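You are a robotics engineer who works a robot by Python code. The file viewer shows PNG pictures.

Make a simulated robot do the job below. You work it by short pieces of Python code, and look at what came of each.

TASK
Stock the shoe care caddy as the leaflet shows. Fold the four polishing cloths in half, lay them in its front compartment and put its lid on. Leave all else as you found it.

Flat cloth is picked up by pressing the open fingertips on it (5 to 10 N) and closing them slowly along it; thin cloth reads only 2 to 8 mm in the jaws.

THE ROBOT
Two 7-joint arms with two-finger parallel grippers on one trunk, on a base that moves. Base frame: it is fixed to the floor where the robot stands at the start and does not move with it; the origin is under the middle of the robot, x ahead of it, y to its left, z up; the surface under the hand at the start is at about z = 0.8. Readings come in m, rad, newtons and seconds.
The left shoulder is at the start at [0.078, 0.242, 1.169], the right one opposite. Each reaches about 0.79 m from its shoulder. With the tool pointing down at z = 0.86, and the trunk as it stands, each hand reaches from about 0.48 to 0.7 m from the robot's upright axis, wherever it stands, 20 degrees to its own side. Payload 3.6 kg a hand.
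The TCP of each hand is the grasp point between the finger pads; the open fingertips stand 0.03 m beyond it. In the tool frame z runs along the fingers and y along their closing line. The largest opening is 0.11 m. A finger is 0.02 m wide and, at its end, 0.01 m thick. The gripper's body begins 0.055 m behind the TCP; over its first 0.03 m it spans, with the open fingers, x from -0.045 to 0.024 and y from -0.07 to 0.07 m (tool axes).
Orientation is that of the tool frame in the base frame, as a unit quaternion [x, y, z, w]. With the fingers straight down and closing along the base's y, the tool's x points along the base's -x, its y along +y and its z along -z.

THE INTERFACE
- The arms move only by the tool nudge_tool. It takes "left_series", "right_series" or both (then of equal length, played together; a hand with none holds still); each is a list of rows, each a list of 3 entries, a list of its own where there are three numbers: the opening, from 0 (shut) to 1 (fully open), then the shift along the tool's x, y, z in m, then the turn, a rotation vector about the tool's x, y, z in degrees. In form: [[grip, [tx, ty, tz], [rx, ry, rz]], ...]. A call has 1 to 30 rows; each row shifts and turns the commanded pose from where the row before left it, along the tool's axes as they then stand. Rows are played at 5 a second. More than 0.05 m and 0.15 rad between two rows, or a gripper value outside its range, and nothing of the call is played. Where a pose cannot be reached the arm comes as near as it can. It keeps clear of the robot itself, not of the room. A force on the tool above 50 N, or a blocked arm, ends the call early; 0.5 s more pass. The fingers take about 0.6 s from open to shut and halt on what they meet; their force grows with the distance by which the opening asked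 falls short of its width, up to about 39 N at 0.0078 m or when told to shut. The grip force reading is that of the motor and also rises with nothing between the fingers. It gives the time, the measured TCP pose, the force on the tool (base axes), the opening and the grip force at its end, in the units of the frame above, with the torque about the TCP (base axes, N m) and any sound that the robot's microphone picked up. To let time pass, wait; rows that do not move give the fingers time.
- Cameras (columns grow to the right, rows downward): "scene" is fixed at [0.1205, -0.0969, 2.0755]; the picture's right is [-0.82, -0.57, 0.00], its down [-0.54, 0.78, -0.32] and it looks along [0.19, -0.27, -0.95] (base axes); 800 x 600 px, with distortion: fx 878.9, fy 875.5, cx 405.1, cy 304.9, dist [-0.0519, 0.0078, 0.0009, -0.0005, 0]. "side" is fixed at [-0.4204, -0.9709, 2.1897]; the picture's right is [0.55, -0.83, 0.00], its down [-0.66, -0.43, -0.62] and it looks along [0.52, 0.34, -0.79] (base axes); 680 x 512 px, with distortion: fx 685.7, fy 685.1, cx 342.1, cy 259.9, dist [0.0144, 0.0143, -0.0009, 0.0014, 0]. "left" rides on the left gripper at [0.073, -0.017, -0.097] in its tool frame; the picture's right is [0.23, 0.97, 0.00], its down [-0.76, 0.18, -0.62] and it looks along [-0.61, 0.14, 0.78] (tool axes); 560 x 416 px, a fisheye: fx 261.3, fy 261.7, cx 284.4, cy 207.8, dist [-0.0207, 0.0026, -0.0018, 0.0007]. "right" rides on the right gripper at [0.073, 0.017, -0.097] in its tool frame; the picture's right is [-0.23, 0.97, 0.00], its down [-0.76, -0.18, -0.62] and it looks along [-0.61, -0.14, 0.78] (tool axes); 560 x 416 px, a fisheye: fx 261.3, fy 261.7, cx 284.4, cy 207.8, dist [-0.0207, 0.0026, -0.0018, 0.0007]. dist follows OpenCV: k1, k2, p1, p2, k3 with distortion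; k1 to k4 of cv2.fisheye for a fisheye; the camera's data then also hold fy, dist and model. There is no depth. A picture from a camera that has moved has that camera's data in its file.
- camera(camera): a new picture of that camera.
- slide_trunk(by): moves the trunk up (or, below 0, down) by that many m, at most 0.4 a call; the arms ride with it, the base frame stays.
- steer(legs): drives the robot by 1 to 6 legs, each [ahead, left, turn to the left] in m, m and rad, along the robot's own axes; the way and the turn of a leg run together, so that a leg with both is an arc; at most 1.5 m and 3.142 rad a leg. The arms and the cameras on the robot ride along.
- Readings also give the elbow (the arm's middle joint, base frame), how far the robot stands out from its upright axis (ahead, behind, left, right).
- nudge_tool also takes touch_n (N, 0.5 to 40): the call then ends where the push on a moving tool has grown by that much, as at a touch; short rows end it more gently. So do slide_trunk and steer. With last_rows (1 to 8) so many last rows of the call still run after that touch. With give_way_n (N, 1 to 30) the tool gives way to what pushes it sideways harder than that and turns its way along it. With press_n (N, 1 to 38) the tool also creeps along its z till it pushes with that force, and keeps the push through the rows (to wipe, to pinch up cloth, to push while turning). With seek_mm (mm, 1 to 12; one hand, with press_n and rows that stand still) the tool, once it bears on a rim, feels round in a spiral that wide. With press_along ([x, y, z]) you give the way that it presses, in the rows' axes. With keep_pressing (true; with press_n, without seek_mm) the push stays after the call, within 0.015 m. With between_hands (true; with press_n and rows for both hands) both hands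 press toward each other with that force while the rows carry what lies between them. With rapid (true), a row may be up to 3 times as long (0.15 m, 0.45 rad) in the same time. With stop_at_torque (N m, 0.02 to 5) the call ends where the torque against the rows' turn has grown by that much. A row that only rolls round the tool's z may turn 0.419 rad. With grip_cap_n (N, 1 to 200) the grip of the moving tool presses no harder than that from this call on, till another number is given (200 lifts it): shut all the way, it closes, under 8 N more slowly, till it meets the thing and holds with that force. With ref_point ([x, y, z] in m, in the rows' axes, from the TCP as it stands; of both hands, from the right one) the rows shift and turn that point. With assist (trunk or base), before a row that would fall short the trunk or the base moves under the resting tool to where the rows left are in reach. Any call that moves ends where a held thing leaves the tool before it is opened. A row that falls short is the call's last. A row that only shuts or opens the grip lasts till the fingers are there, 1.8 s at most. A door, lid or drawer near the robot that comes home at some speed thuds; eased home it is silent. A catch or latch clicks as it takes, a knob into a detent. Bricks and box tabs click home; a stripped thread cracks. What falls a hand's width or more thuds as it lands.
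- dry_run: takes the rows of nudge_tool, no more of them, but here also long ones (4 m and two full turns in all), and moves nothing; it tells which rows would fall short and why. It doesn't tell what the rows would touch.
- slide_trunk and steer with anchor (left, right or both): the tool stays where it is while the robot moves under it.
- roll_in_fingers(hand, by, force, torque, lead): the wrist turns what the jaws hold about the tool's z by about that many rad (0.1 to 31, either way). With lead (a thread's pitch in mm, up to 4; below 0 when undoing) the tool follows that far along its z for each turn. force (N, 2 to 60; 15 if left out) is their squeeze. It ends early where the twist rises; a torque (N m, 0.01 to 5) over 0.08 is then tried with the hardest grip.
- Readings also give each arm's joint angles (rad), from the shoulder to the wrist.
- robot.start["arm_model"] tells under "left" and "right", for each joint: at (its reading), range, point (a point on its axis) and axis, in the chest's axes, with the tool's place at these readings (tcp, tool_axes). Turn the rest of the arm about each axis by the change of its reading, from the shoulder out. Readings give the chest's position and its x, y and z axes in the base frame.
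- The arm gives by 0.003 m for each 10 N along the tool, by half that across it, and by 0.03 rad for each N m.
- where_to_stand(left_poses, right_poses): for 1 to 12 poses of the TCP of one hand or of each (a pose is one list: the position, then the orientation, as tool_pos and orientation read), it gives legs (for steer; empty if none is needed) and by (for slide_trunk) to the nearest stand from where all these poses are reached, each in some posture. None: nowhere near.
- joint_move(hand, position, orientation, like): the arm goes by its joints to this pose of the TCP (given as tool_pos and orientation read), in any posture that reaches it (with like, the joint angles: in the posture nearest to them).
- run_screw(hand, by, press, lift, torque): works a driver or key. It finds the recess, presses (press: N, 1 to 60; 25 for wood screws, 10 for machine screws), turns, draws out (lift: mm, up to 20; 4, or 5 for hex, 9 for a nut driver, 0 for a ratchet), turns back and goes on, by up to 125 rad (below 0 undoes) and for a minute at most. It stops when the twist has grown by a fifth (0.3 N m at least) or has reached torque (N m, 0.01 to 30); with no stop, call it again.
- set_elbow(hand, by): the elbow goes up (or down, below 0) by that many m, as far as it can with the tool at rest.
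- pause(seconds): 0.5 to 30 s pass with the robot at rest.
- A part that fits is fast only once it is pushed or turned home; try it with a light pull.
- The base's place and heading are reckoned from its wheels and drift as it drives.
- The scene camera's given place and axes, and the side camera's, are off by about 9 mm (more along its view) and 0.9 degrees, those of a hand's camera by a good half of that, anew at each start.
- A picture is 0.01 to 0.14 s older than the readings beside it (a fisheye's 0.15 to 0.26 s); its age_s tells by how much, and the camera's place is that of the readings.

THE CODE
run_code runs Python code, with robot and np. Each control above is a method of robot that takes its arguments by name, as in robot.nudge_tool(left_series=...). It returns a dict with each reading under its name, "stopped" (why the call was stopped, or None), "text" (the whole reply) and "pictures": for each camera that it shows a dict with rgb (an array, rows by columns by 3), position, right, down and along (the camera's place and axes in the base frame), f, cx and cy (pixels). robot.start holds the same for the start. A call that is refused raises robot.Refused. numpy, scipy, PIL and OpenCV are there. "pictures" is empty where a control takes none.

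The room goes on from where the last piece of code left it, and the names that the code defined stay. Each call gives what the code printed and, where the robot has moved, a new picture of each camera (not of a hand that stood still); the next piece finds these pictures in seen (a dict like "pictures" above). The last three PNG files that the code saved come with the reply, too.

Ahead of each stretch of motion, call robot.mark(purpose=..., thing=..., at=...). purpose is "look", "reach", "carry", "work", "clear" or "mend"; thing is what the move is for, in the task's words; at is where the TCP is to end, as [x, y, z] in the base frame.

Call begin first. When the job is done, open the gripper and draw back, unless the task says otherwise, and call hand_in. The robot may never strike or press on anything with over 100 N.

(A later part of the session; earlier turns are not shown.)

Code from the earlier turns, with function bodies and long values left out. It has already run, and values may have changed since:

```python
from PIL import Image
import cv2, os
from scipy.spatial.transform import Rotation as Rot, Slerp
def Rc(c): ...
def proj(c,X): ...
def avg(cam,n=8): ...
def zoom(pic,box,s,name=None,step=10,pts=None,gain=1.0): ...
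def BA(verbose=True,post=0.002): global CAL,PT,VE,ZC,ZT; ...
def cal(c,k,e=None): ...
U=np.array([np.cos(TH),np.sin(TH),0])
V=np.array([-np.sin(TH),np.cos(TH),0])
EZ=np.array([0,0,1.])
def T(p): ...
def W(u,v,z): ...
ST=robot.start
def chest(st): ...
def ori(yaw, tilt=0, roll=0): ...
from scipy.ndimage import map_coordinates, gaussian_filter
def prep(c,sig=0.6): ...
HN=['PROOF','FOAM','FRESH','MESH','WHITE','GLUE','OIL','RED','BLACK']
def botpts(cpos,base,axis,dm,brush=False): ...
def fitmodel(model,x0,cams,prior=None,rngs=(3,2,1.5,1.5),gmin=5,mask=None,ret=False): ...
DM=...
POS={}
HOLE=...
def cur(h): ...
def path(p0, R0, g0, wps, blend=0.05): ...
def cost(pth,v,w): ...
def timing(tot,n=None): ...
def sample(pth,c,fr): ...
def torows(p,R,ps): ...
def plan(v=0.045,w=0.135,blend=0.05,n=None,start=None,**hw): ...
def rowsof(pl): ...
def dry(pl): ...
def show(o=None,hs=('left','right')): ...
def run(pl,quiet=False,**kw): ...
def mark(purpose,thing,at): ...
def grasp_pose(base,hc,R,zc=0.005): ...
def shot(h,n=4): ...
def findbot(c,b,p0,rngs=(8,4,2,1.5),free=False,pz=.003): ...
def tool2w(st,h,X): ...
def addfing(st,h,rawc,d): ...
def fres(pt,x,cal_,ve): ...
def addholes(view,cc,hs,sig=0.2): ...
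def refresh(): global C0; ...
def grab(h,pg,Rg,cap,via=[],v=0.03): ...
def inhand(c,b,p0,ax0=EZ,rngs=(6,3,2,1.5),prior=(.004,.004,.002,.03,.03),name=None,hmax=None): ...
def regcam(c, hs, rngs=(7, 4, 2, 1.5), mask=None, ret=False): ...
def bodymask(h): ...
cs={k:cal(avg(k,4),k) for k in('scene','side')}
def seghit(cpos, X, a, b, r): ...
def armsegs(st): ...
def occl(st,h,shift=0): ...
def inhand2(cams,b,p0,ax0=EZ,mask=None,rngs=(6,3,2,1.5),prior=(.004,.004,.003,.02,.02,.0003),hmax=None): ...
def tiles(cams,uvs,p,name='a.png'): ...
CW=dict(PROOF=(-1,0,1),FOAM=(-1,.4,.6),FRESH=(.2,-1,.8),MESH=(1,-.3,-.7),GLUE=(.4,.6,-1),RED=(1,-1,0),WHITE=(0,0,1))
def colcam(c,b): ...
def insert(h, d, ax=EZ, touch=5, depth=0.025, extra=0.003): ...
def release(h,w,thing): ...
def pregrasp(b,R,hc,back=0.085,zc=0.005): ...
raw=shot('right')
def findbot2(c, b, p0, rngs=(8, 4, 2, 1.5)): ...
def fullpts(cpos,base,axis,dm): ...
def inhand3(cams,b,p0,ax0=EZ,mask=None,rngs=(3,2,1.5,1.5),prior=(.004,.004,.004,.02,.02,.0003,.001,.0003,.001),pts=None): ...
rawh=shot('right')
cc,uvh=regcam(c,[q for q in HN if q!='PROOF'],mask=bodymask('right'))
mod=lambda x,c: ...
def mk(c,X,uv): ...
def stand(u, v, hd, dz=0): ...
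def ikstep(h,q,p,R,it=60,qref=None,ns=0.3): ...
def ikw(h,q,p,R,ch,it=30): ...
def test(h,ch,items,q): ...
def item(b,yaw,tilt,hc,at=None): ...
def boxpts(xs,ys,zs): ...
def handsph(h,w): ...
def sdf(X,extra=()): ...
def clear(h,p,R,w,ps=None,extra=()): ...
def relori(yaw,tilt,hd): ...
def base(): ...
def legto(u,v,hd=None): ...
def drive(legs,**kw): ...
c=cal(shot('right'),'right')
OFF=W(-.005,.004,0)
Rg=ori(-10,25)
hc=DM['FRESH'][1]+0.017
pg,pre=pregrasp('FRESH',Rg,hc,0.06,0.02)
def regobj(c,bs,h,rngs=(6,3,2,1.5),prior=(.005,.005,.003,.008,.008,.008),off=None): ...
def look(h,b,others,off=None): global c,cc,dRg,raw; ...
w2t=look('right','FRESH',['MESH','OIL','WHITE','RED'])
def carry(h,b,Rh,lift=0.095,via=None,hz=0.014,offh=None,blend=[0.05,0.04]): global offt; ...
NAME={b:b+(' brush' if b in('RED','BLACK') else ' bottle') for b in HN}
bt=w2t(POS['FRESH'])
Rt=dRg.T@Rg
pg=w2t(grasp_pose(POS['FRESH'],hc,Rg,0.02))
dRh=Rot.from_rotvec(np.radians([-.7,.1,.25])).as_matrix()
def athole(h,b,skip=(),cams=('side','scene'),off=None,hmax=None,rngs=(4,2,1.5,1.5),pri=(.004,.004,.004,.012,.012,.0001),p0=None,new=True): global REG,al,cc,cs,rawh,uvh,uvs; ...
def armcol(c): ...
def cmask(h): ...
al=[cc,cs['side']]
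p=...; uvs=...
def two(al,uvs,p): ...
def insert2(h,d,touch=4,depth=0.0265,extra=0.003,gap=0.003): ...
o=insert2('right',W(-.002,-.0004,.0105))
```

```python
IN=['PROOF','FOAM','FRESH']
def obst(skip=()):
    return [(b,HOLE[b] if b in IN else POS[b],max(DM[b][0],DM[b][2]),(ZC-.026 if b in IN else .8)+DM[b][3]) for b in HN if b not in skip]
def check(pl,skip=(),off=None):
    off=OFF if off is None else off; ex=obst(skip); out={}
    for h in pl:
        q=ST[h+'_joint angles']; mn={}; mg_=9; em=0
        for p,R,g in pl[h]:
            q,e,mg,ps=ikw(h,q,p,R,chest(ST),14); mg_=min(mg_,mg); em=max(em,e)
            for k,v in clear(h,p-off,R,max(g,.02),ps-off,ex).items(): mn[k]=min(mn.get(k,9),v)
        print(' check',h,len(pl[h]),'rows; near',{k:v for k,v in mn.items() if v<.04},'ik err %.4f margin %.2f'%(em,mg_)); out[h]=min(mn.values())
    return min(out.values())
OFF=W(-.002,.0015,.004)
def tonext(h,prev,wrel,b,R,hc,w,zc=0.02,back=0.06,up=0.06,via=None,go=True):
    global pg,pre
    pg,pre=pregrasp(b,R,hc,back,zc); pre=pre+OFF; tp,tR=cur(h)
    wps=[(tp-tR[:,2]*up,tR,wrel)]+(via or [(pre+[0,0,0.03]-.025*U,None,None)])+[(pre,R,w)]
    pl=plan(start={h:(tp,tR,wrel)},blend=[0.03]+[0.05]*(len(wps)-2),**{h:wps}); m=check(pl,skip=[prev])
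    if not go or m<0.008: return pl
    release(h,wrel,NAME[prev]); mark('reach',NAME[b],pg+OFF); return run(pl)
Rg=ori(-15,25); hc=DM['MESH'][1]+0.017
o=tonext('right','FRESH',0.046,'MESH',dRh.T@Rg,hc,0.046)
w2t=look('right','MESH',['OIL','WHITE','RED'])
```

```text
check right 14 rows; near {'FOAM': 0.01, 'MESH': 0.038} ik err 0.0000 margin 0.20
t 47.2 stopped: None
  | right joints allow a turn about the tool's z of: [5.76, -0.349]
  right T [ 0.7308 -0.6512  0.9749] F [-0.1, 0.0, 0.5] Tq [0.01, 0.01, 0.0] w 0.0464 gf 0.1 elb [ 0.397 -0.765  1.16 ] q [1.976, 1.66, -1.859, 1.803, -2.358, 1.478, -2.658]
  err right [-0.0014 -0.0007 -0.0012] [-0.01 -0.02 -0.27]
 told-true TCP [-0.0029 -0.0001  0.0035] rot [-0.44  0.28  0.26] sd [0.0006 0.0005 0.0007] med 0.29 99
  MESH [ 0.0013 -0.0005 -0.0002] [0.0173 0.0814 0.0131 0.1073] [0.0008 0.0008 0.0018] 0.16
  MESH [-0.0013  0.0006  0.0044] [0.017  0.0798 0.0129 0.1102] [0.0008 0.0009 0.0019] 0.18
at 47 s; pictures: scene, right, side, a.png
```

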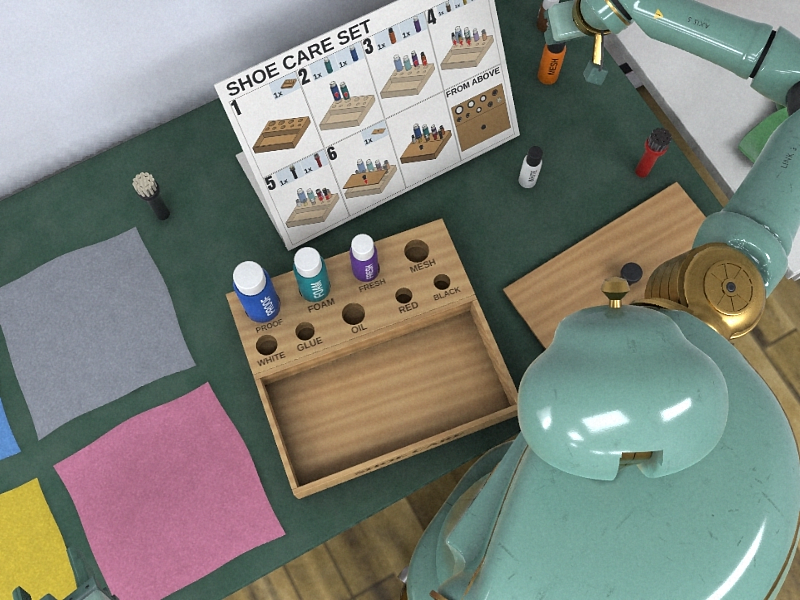

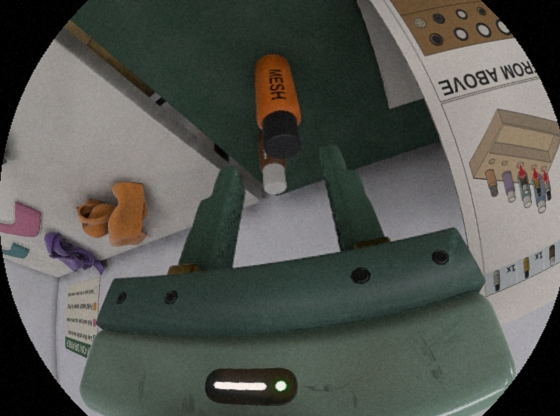

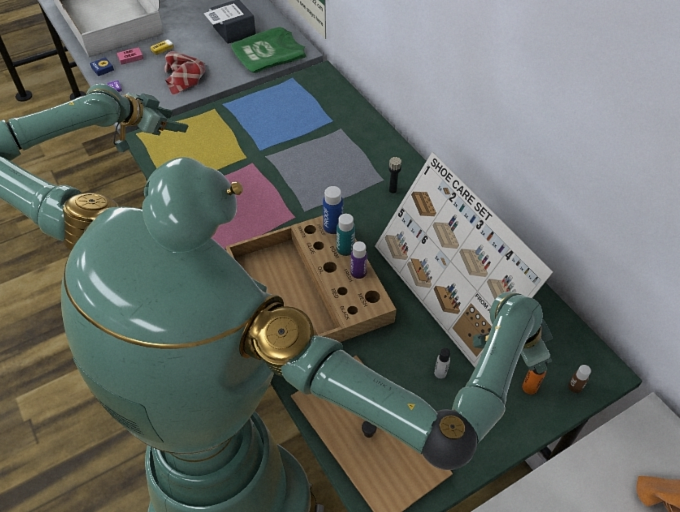

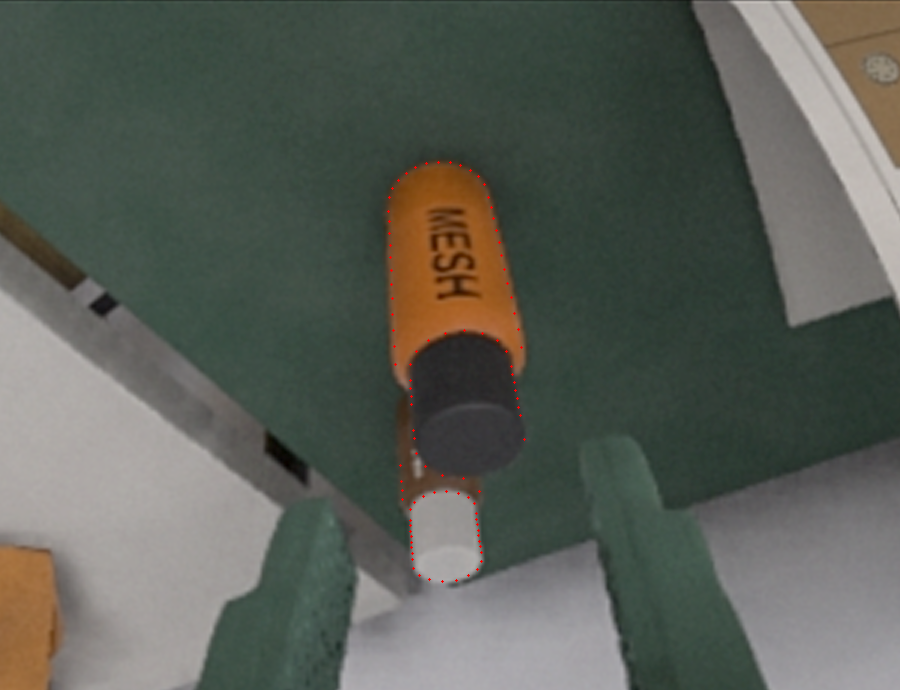

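```python
def checkheld(pl,h,b,off=None):
    off=OFF if off is None else off; ex=obst([b]); mn={}; ps=pl[h]; axt=cur(h)[1].T@EZ
    for (p0,R0,_),(p1,R1,_) in zip(ps[1:-1],ps[2:]):
        for t in(0,.33,.66):
            bp=(p0+R0@offt)*(1-t)+(p1+R1@offt)*t-off; X=bp+np.linspace(DM[b][0],DM[b][3],5)[:,None]*(R0@axt)
            for k,dd in sdf(X,ex).items(): mn[k]=min(mn.get(k,9),round(float(dd.min()-DM[b][0]),3))
            q=T(bp)
            if .29<q[0]<.67 and -.38<q[1]<.04: mn['caddy']=min(mn.get('caddy',9),round(q[2]-ZC,3))
    print(' held near',{k:v for k,v in mn.items() if v<.04}); mn.pop('table'); return min(mn.values())
def carry(h,b,Rh,lift=0.11,via=None,hz=0.014,blend=None,back=0.015):
    global offt
    tp,tR=cur(h); offt=tR.T@(bt-tp); hov=HOLE[b]+OFF+EZ*hz-Rh@offt
    via=via(hov) if via else [(hov+[0,0,0.035]-0.01*U-0.03*V,None,None)]
    pl=plan(**{h:[(tp+[0,0,lift]-back*U,tR,None)]+via+[(hov,Rh,None)]},blend=blend or [0.05]*len(via)+[0.04])
    m=min(check(pl,[b]),checkheld(pl,h,b)); assert m>0.004
    mark('carry',NAME[b],hov-EZ*(hz+.026)); return run(pl)
def athole(h,b,cams=('side',),new=True,p0=None,full=True):
    global cc,cs,rawh,REG,uvh,al,uvs
    if new: rawh=shot(h,6); cs={k:cal(avg(k,4),k) for k in cams}
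    c=cal(rawh,h); c0=dict(c); c['position']=c['position']-OFF
    cc,uvh=regcam(c,[q for q in HN if q not in IN],mask=bodymask(h))
    dR=Rc(cc).T@Rc(c); tp,tR=cur(h); t2w=lambda p:cc['position']+dR@(p-c0['position']); REG=(dR,t2w(tp)-tp)
    print(' told-true TCP',T(-REG[1]),'expected base',T(t2w(tp+tR@offt)-HOLE[b]))
    p0=t2w(tp+tR@offt) if p0 is None else HOLE[b]+p0
    al=[cc]+list(cs.values()); m=cmask(h); hm=min(DM[b][1]-.01,.07 if b in('RED','BLACK') else 1)
    p,ax,uvs=inhand2([colcam(cc,b)],b,p0,mask=m,rngs=(4,2,1.5),hmax=hm,prior=(.004,.004,.0003,.005,.005,.001)); p0=p
    for cm in([cc],al):
        if len(cm)>1 or not full: p,ax,uvs=inhand2([colcam(q,b) for q in cm],b,p0,mask=m,rngs=(2,1.5,1.5),hmax=hm,prior=(.004,.004,.003,.012,.012,.0004)); print(len(cm),'body',T(p-HOLE[b]),T(ax))
        if full: p,ax,uvs=inhand3(cm,b,p0,mask=m,rngs=(4,2,1.5,1.5)); print(len(cm),'full',T(p-HOLE[b]),T(ax))
    two(al,uvs,p); return p-HOLE[b],ax
def pick(h,b,wlo,whi,zc=0.02,cap=20,via=[]):
    global bt,pg
    bt=w2t(POS[b]); pg=w2t(grasp_pose(POS[b],hc,Rg,zc)); o=grab(h,pg,dRg.T@Rg,cap,via); assert wlo<o[h+'_gripper_width']<whi
DM['MESH'][0]=.0168
pick('right','MESH',.022,.028)
o=carry('right','MESH',dRh.T@ori(-15,25),lift=.115,back=.04,via=lambda hov:[(W(.655,-.57,hov[2]+.05),None,None),(hov+[0,0,0.035]-0.03*V,None,None)])
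d,ax=athole('right','MESH')
```

```text
t 49.9 stopped: None
  | right joints allow a turn about the tool's z of: [5.411, -0.349]
  right T [ 0.7562 -0.6563  0.9213] F [-0.8, -0.1, 1.6] Tq [0.0, 0.01, 0.02] w 0.0252 gf 17.6 elb [ 0.422 -0.752  1.162] q [1.869, 1.566, -1.943, 1.656, -2.272, 1.222, -2.56]
  err right [0.0007 0.0013 0.0003] [0.09 0.   0.21]
 check right 14 rows; near {'FRESH': 0.033} ik err 0.0000 margin 0.12
 held near {'WHITE': 0.026, 'caddy': np.float64(0.018)}
t 53.1 stopped: None
  | right joints allow a turn about the tool's z of: [4.887, -1.92]
  right T [ 0.5665 -0.2953  0.9919] F [-0.7, 0.0, -0.6] Tq [0.01, -0.07, 0.02] w 0.0252 gf 17.4 elb [ 0.568 -0.554  1.191] q [1.838, 0.757, -1.698, 2.281, -2.644, 2.143, -1.681]
  err right [-0.0001 -0.0002  0.001 ] [ 0.03 -0.01  0.11]
 reg shift [-0.0008 -0.0013 -0.0012] rot [-0.38 -0.34  0.49] med 0.22 n 66
 told-true TCP [-0.002   0.0022  0.0042] expected base [ 0.0009 -0.0012  0.0148]
 dr -0.0004 sd [0.0002 0.0002 0.0003 0.0066 0.0076 0.0001] e 0.10
 ddm [ 0.     -0.0002 -0.0004  0.0003] sd [0.0006 0.0006 0.0012 0.0036 0.004 ] e 0.20
1 full [ 0.0027 -0.0009  0.0142] [-0.0007 -0.0075  1.    ]
 dr -0.0000 sd [0.0002 0.0002 0.0005 0.005  0.0061 0.0001] e 0.20
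2 body [ 0.0028 -0.0011  0.0141] [-0.0103 -0.0007  0.9999]
 ddm [-0.     -0.001  -0.0003 -0.0007] sd [0.0002 0.0002 0.0004 0.0028 0.0031] e 0.33
2 full [ 0.0021 -0.0007  0.0151] [ 0.007  -0.0095  0.9999]
at 53 s; pictures: scene, right, side, a.png
```

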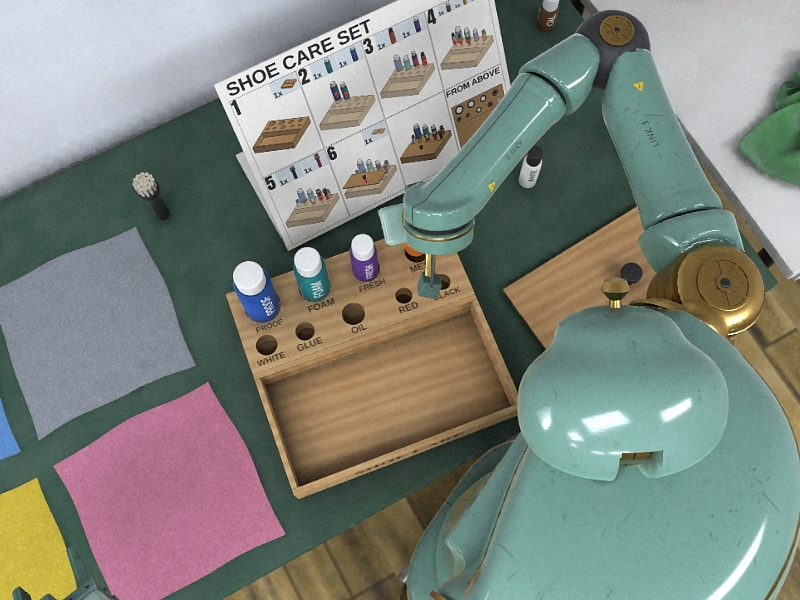

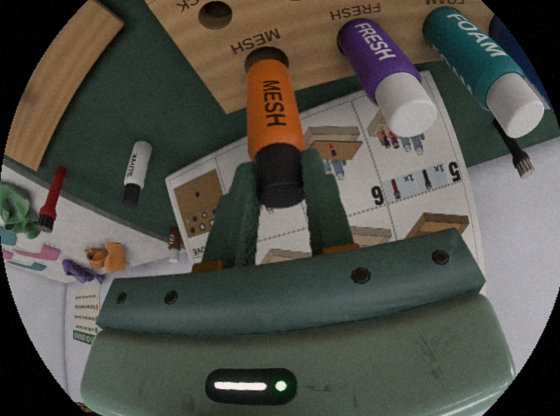

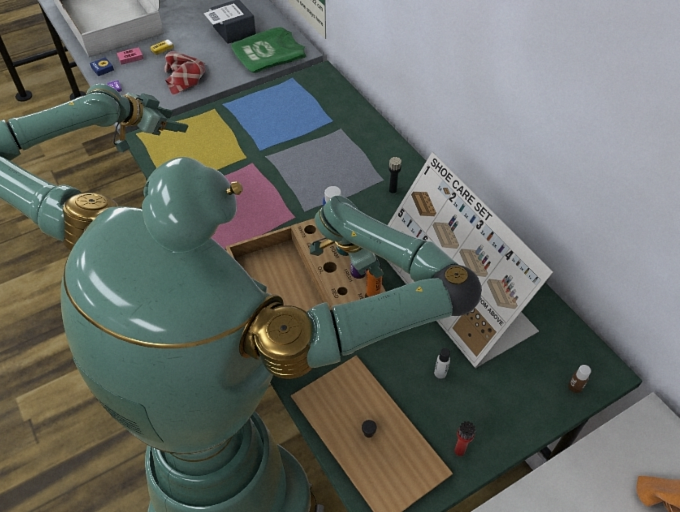

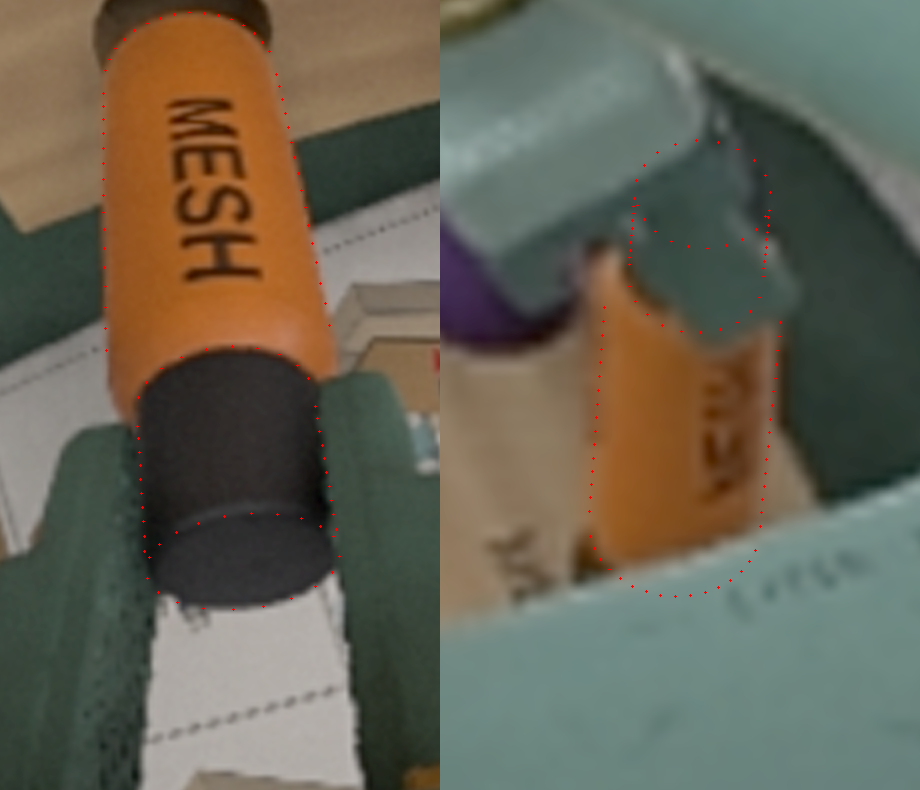

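```python
o=insert2('right',W(.0022,-.0009,.0145))
```

```text
stage 1 foot err [ 0.0002 -0.0005  0.0004] None
t 56.4 stopped: stopped in row 8 (right hand): the force on the tool changed by as much as was asked; the commanded pose now lies on the row's line, as far along as the tool got
  | right joints allow a turn about the tool's z of: [4.712, -1.92]
  | stopped in row 8 (right hand): the force on the tool changed by as much as was asked; the commanded pose now lies on the row's line, as far along as the tool got
  right T [ 0.565  -0.2944  0.9507] F [-0.3, 0.2, -0.5] Tq [-0.01, -0.01, 0.0] w 0.0252 gf 17.7 elb [ 0.57  -0.547  1.184] q [1.824, 0.731, -1.841, 2.269, -2.655, 1.995, -1.541]
  err right [0.0007 0.     0.0028] [0. 0. 0.]
 base now -0.0267 from the top
at 56 s; pictures: scene, right, side
```

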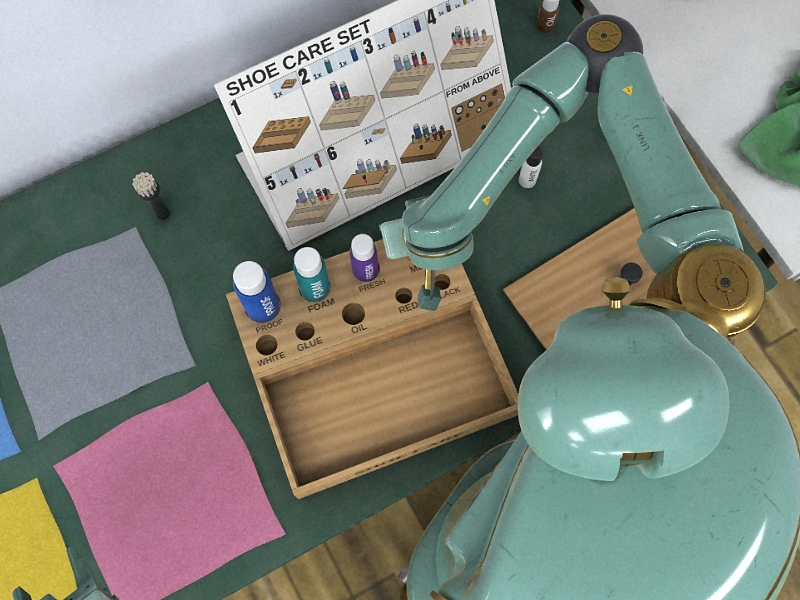

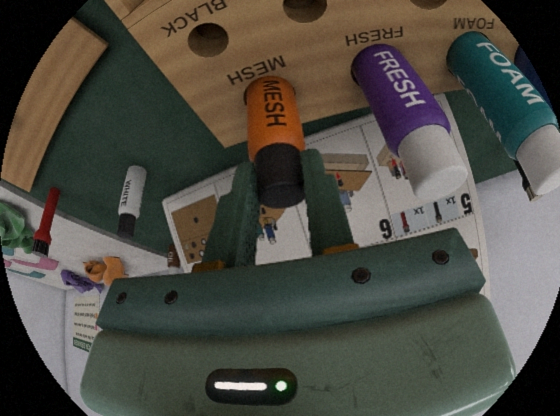

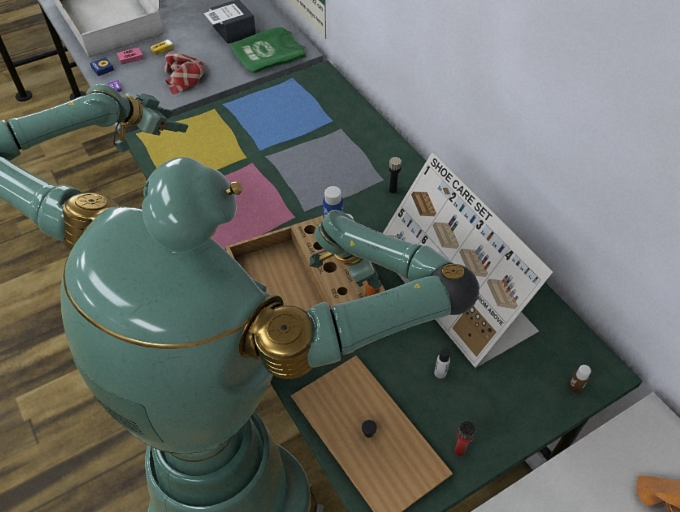

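```python
IN.append('MESH')
Rg=ori(-25,25); hc=DM['OIL'][1]+0.017
o=tonext('right','MESH',0.042,'OIL',dRh.T@Rg,hc,0.046,via=[(W(.70,-.63,1.0),None,None)])
DM['OIL'][0]=.0153
w2t=look('right','OIL',[])
```

```text
check right 15 rows; near {'FRESH': 0.017} ik err 0.0000 margin 0.11
t 60.4 stopped: None
  | right joints allow a turn about the tool's z of: [5.585, -0.349]
  right T [ 0.8212 -0.6977  0.9458] F [0.0, 0.3, 0.0] Tq [-0.04, 0.0, -0.01] w 0.0454 gf 0.1 elb [ 0.47  -0.718  1.174] q [1.939, 1.374, -2.002, 1.25, -2.117, 1.241, -2.642]
  err right [-0.0019 -0.0011 -0.0015] [-0.08  0.05 -0.09]
 told-true TCP [-0.0084 -0.0008  0.0032] rot [-0.06  4.95 -0.02] sd [0.0017 0.0016 0.0016] med 0.37 39
  OIL [ 0.0005 -0.0004 -0.0006] [0.014  0.0524 0.0125 0.0772] [0.0011 0.0019 0.002 ] 0.32
  OIL [ 0.0015 -0.0012  0.0026] [0.014  0.0478 0.0126 0.0728] [0.0011 0.0019 0.0026] 0.37
at 60 s; pictures: scene, right, side, a.png
```

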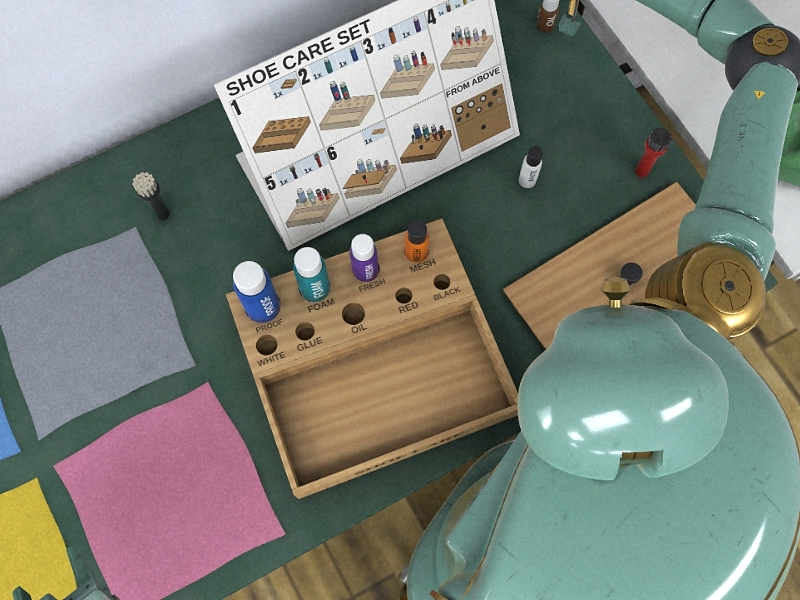

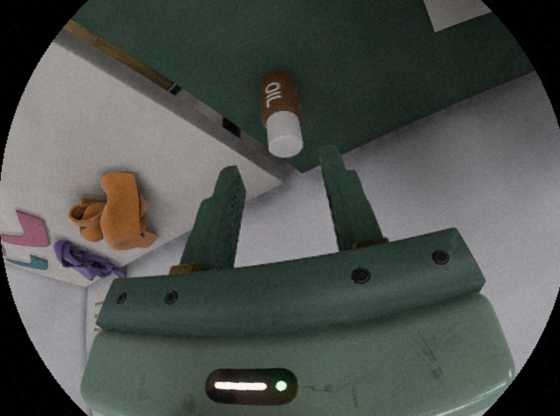

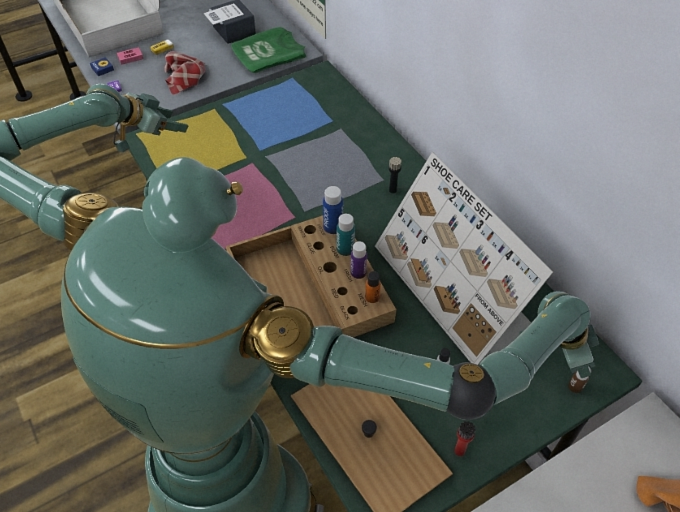

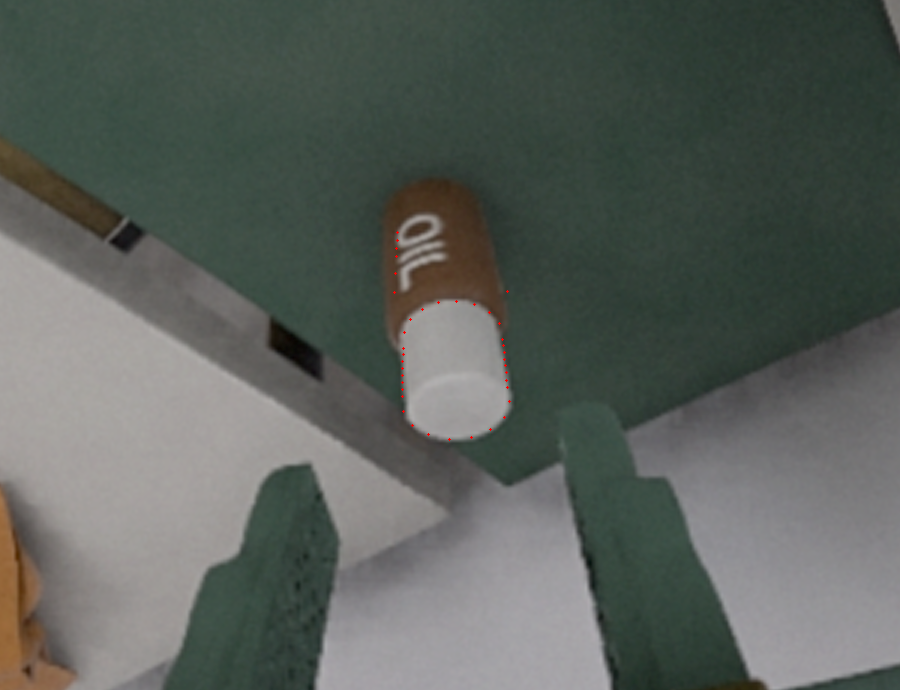

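```python
def look2(h,b,new=True,rngs=(4,2,1.5,1.5),dR=None,off=None,chan=None):
    # camera turn taken as known; only the thing's place is fitted
    global raw,c,cc,dRg
    if new: raw=shot(h,6)
    c=cal(raw,h); dRg=dRh if dR is None else dR; off=OFF if off is None else off; tp,tR=cur(h)
    cc=dict(c); cc['position']=tp-off+dRg@(c['position']-tp); cc['right'],cc['down'],cc['along']=Rc(c)@dRg.T
    br=b in('RED','BLACK'); mod=lambda x,c:botpts(c['position'],x[:3],EZ,x[3:7],br)
    c2=dict(cc)
    if chan is not None: f=prep(cc); c2['_f']=np.stack([f@np.array(chan)]*2+[f.mean(2)*.4],-1)
    x,sd,e=fitmodel(mod,[*POS[b],*DM[b]],[c2],[.005,.005,.0015,.0004,.001,.0003,.001],rngs,gmin=3,mask=lambda c,X,uv:bodymask(h)(uv))
    print(' ',b,T(x[:3]-POS[b]),x[3:],sd[:3],round(e,2)); dd=x[:3]-POS[b]
    m=proj(cc,POS[b]+EZ*.05)[0]; zoom(cc,(m[0]-70,m[1]-75,m[0]+70,m[1]+75),5,'a.png',0,proj(cc,mod(x,cc)[0]),1.3)
    return lambda p: tp+dRg.T@(p+dd-(tp-off))
w2t=look2('right','OIL',chan=(2,-2,0)); print(T(w2t(POS['OIL'])-POS['OIL']))
```

```text
OIL [ 0.0013 -0.0012  0.0001] [0.0157 0.0523 0.0126 0.077 ] [0.0005 0.0008 0.0012] 0.1
[-0.0012  0.0018  0.0038]
at 60 s; pictures: a.png
```

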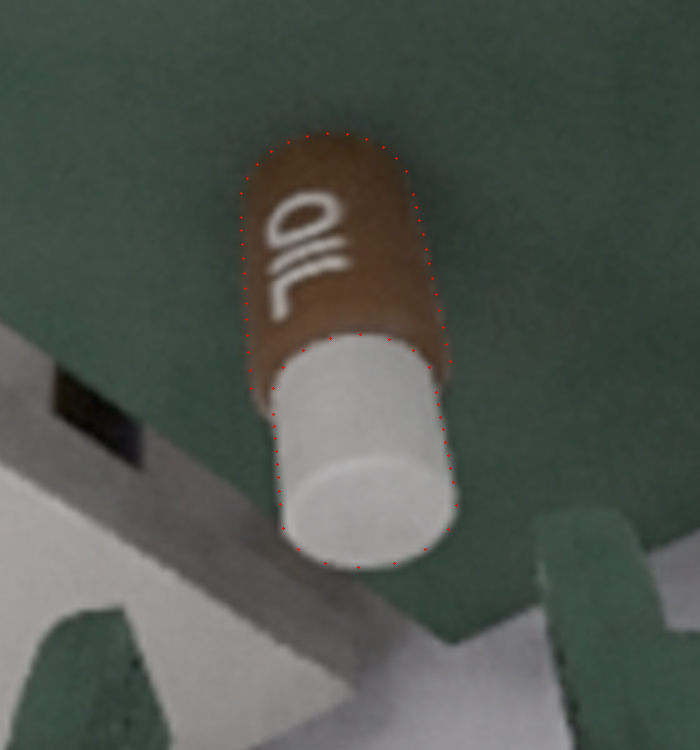

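```python
DM['OIL']=np.array([.0155,.0523,.0126,.077]); CW['OIL']=(0,1,0)
pick('right','OIL',.021,.027)
o=carry('right','OIL',dRh.T@ori(-8,25),lift=.12,back=.07,via=lambda hov:[(W(.60,-.55,hov[2]+.06),None,None),(W(.48,-.30,hov[2]+.045),None,None),(hov+[0,0,0.03]-0.015*V-0.008*U,None,None)],blend=[.06,.1,.06,.025])
d,ax=athole('right','OIL')
```

```text
t 62.6 stopped: None
  | right joints allow a turn about the tool's z of: [5.76, -0.349]
  right T [ 0.8471 -0.7063  0.8922] F [0.0, -0.6, 0.9] Tq [0.01, -0.04, 0.01] w 0.0233 gf 12.0 elb [ 0.501 -0.687  1.157] q [1.73, 1.232, -1.983, 0.993, -1.906, 1.031, -2.676]
  err right [ 0.0003  0.001  -0.0003] [ 0.02  0.01 -0.07]
 check right 20 rows; near {'FOAM': 0.028, 'FRESH': 0.031} ik err 0.0357 margin 0.00
 held near {'FOAM': 0.036, 'FRESH': 0.034, 'WHITE': 0.034, 'caddy': np.float64(0.018)}
t 65.3 stopped: None
  | right hand out of reach, approached as far as the arm can: row 11 (row 11: joint 4 at its end (1 is at the shoulder); short by 0.029 m and 0.017 rad)
  | right joints allow a turn about the tool's z of: [5.061, -0.698]
  right T [ 0.5812 -0.5024  1.0198] F [-0.3, -0.3, -0.4] Tq [0.03, -0.03, 0.02] w 0.0231 gf 18.2 elb [ 0.416 -0.755  1.17 ] q [2.114, 1.59, -1.84, 2.512, -2.594, 2.042, -2.189]
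  err right [ 0.057  -0.3343  0.0584] [ 0.55  0.09 -9.77]
 reg shift [0. 0. 0.] rot [0. 0. 0.] med 0.0 n 0
 told-true TCP [-0.002   0.0015  0.004 ] expected base [ 0.0563 -0.3349  0.0724]
 dr -0.0004 sd [0.0002 0.0003 0.0003 0.0044 0.0043 0.0002] e 0.11
 ddm [-0.0002 -0.0007 -0.0004  0.0012] sd [0.0009 0.0012 0.002  0.0039 0.0043] e 0.18
1 full [ 0.0555 -0.3352  0.0701] [ 0.0333 -0.0236  0.9992]
 dr 0.0000 sd [0.0011 0.0013 0.0022 0.0092 0.009  0.0003] e 0.13
2 body [ 0.0541 -0.3352  0.0726] [ 0.0007 -0.0014  1.    ]
 ddm [-0.0002 -0.0007 -0.0004  0.0012] sd [0.0009 0.0012 0.002  0.0039 0.0043] e 0.18
2 full [ 0.0555 -0.3352  0.0701] [ 0.0333 -0.0236  0.9992]
at 65 s; pictures: scene, right, side, a.png
```

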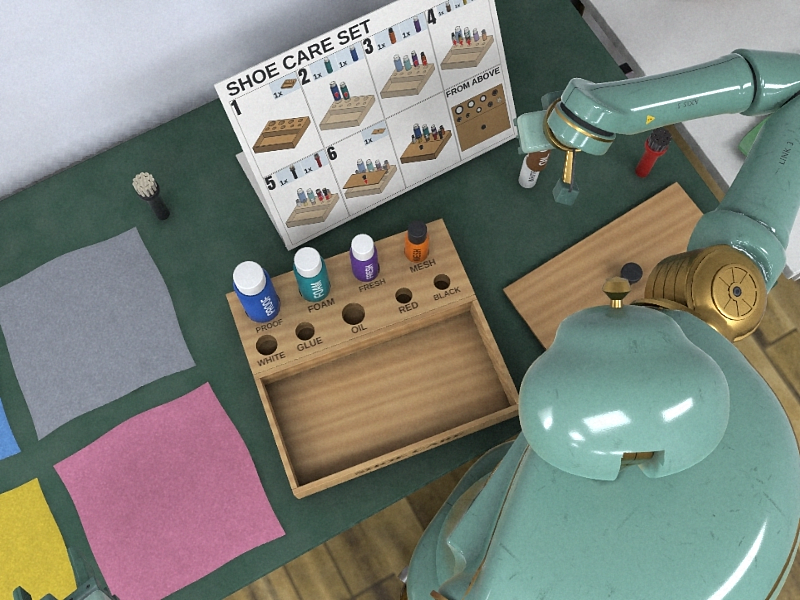

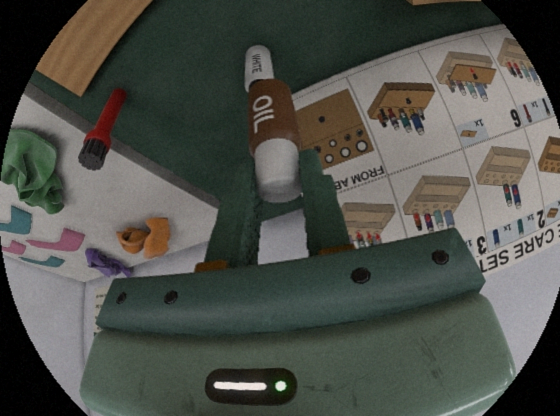

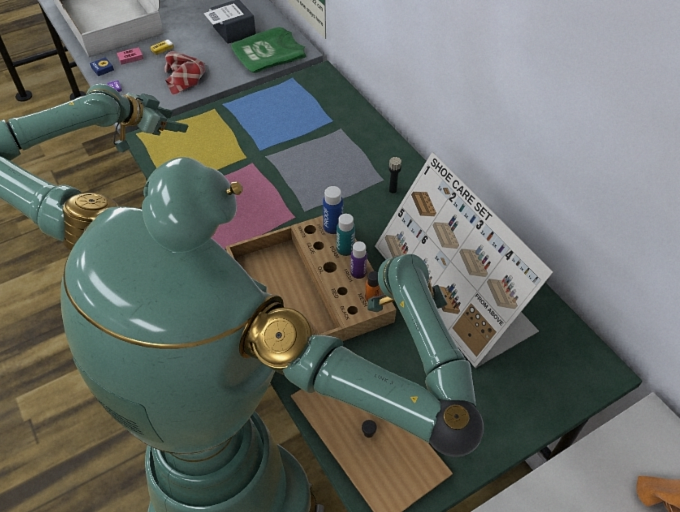

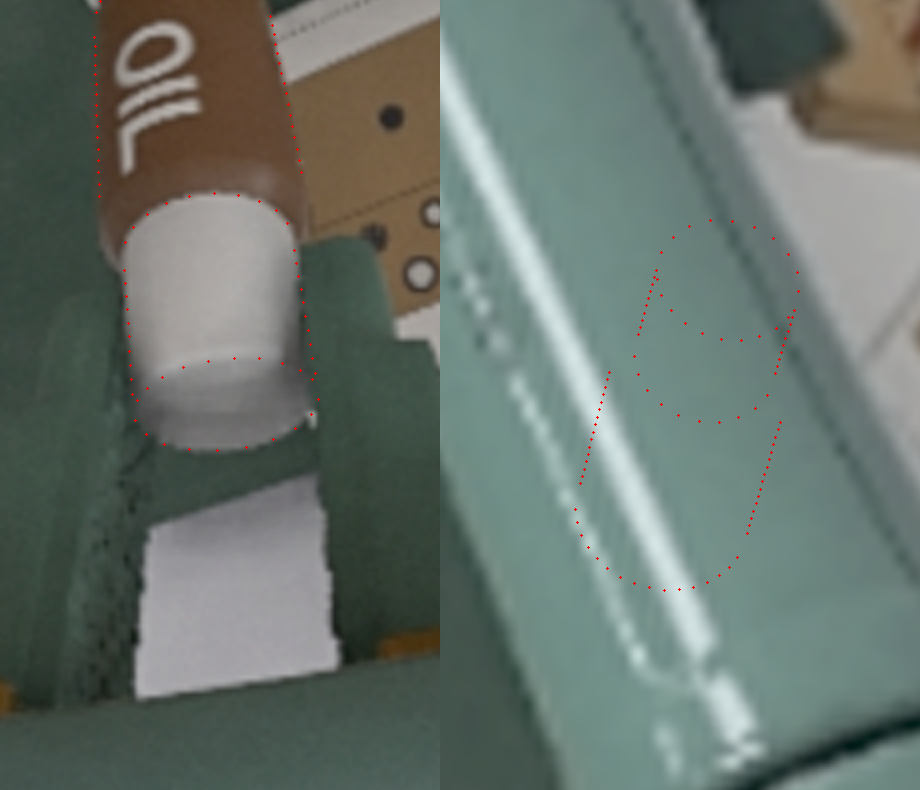

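```python
print(robot.dry_run(right_series=[[0,[0,0,0],[0,0,0]]])['text'])
_check=check
def check(pl,skip=(),off=None,strict=True):
    off=OFF if off is None else off; ex=obst(skip); out={}
    for h in pl:
        q=ST[h+'_joint angles']; mn={}; mg_=9; em=0
        for p,R,g in pl[h]:
            q,e,mg,ps=ikw(h,q,p,R,chest(ST),14); mg_=min(mg_,mg); em=max(em,e)
            for k,v in clear(h,p-off,R,max(g,.02),ps-off,ex).items(): mn[k]=min(mn.get(k,9),v)
        print(' check',h,len(pl[h]),'rows; near',{k:v for k,v in mn.items() if v<.04},'ik err %.4f margin %.2f'%(em,mg_)); out[h]=min(mn.values()) if em<.002 or not strict else -1
    return min(out.values())
Rh=dRh.T@ori(-8,25); hov=HOLE['OIL']+OFF+EZ*.014-Rh@offt
pl=plan(right=[(W(.60,-.42,1.04),None,None),(W(.545,-.29,1.05),None,None),(hov+[0,0,0.05]-0.015*V-0.006*U,Rh,None),(hov,Rh,None)],blend=[.05,.05,.025])
print(check(pl,['OIL']),checkheld(pl,'right','OIL')); dry(pl)
```

```text
every row is in reach
 check right 11 rows; near {'FOAM': 0.028, 'FRESH': 0.031} ik err 0.0000 margin 0.02
 held near {'FOAM': 0.035, 'FRESH': 0.015, 'MESH': 0.014, 'caddy': np.float64(0.019)}
0.028 0.014
every row is in reach
at 65 s; pictures: scene, side
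```

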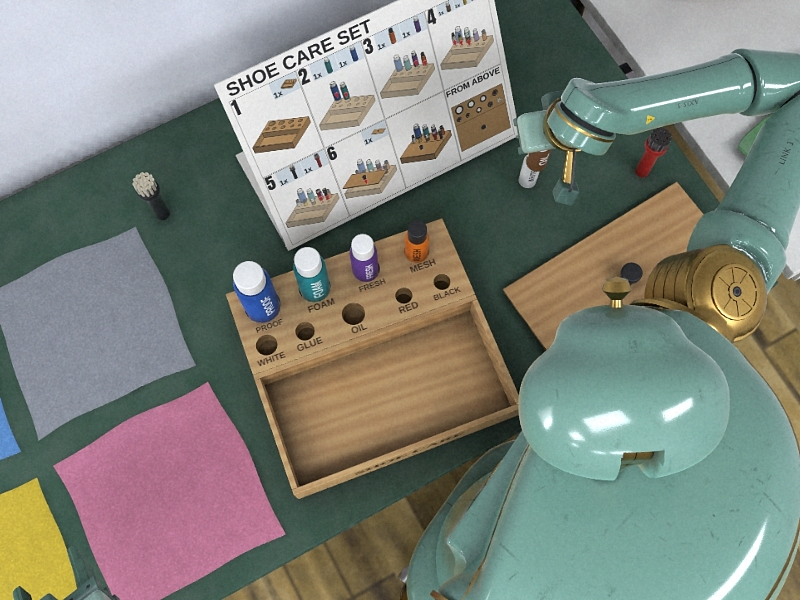

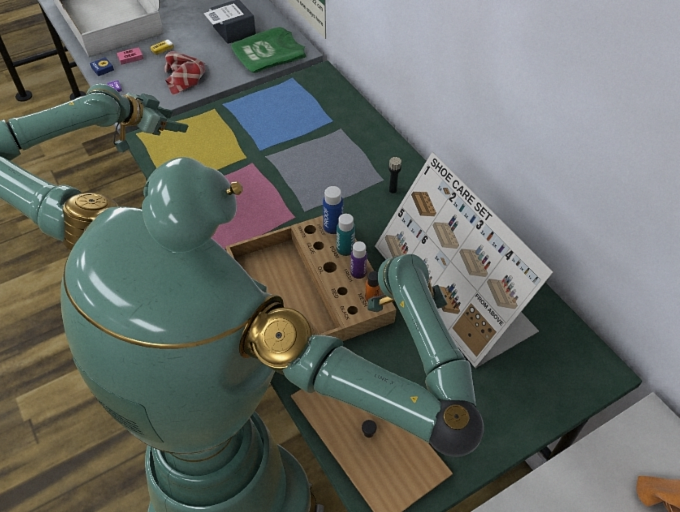

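```python
pl=plan(right=[(W(.60,-.42,1.05),None,None),(W(.54,-.28,1.06),None,None),(hov+[0,0,0.055]-0.012*V-0.006*U,Rh,None),(hov,Rh,None)],blend=[.05,.04,.025])
assert min(check(pl,['OIL']),checkheld(pl,'right','OIL'))>.012
o=run(pl); d,ax=athole('right','OIL')
```

```text
check right 11 rows; near {'FOAM': 0.028, 'FRESH': 0.031} ik err 0.0000 margin 0.02
 held near {'FOAM': 0.035, 'FRESH': 0.017, 'MESH': 0.026, 'caddy': np.float64(0.019)}
t 67.9 stopped: None
  | right joints allow a turn about the tool's z of: [4.712, -1.92]
  right T [ 0.5238 -0.167   0.9599] F [-0.4, -0.6, 0.2] Tq [0.09, -0.01, 0.04] w 0.0231 gf 18.0 elb [ 0.568 -0.411  1.199] q [1.857, 0.293, -1.812, 2.007, -2.527, 1.976, -1.484]
  err right [-0.0004  0.0011 -0.0015] [-0.19  0.13 -0.12]
 reg shift [0.0013 0.0007 0.0005] rot [-0.56  0.43  0.26] med 0.17 n 173
 told-true TCP [-0.0033  0.0011  0.0034] expected base [0.0007 0.0001 0.0132]
 dr -0.0005 sd [0.0002 0.0002 0.0003 0.0045 0.0049 0.0001] e 0.22
 ddm [-0.0002 -0.0004 -0.0004  0.0009] sd [0.001  0.0009 0.0018 0.0049 0.004 ] e 0.19
1 full [-0.0005  0.0002  0.0111] [0.0294 0.0083 0.9995]
 dr -0.0003 sd [0.0002 0.0002 0.0003 0.0073 0.0066 0.0001] e 0.20
2 body [-0.0006  0.0005  0.0117] [-0.0093  0.0104  0.9999]
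 ddm [ 0.0005  0.0031 -0.0004  0.006 ] sd [0.0002 0.0002 0.0004 0.0045 0.0037] e 0.37
2 full [ 0.0053 -0.0015  0.0035] [0.0036 0.009  1.    ]
at 68 s; pictures: scene, right, side, a.png
```

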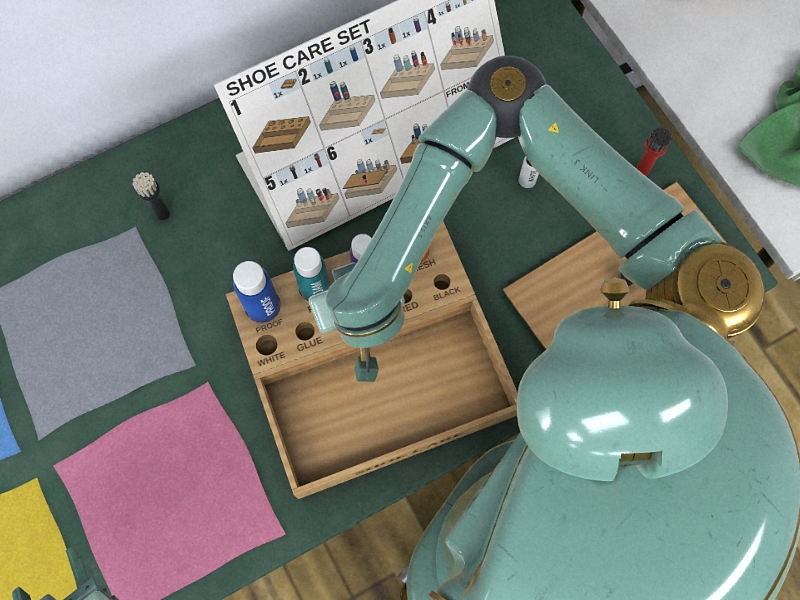

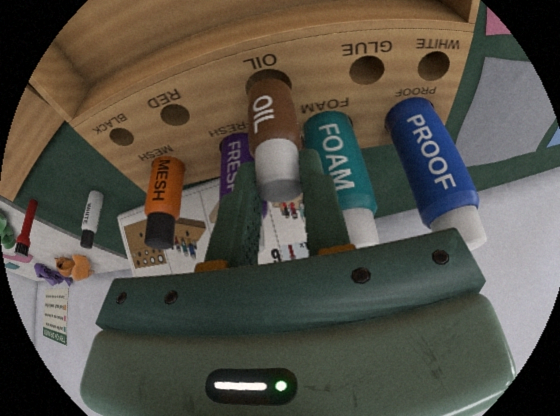

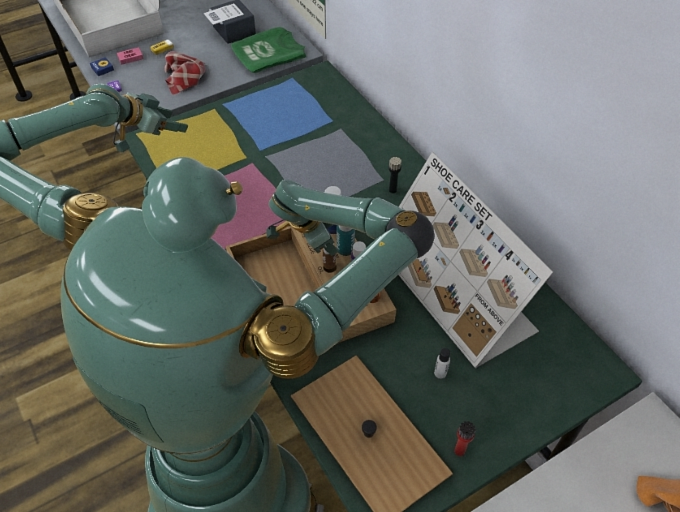

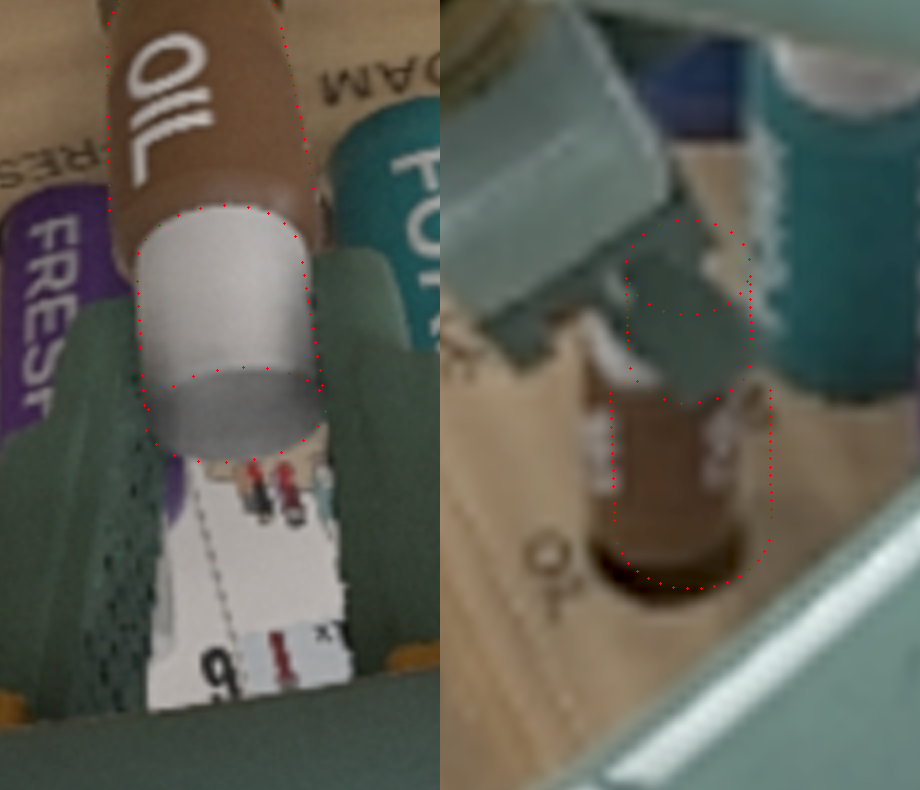

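```python
o=insert2('right',W(-.0005,.0003,.0114))
```

```text
stage 1 foot err [-0.     -0.0009 -0.0005] None
t 71.0 stopped: stopped in row 8 (right hand): the force on the tool changed by as much as was asked; the commanded pose now lies on the row's line, as far along as the tool got
  | right joints allow a turn about the tool's z of: [4.538, -1.92]
  | stopped in row 8 (right hand): the force on the tool changed by as much as was asked; the commanded pose now lies on the row's line, as far along as the tool got
  right T [ 0.5246 -0.1672  0.9225] F [-0.5, 0.0, 0.0] Tq [0.02, -0.03, 0.02] w 0.0231 gf 18.5 elb [ 0.568 -0.404  1.185] q [1.813, 0.271, -1.899, 1.979, -2.546, 1.874, -1.401]
  err right [0.0003 0.0001 0.0035] [0. 0. 0.]
 base now -0.026 from the top
at 71 s; pictures: scene, right, side
```

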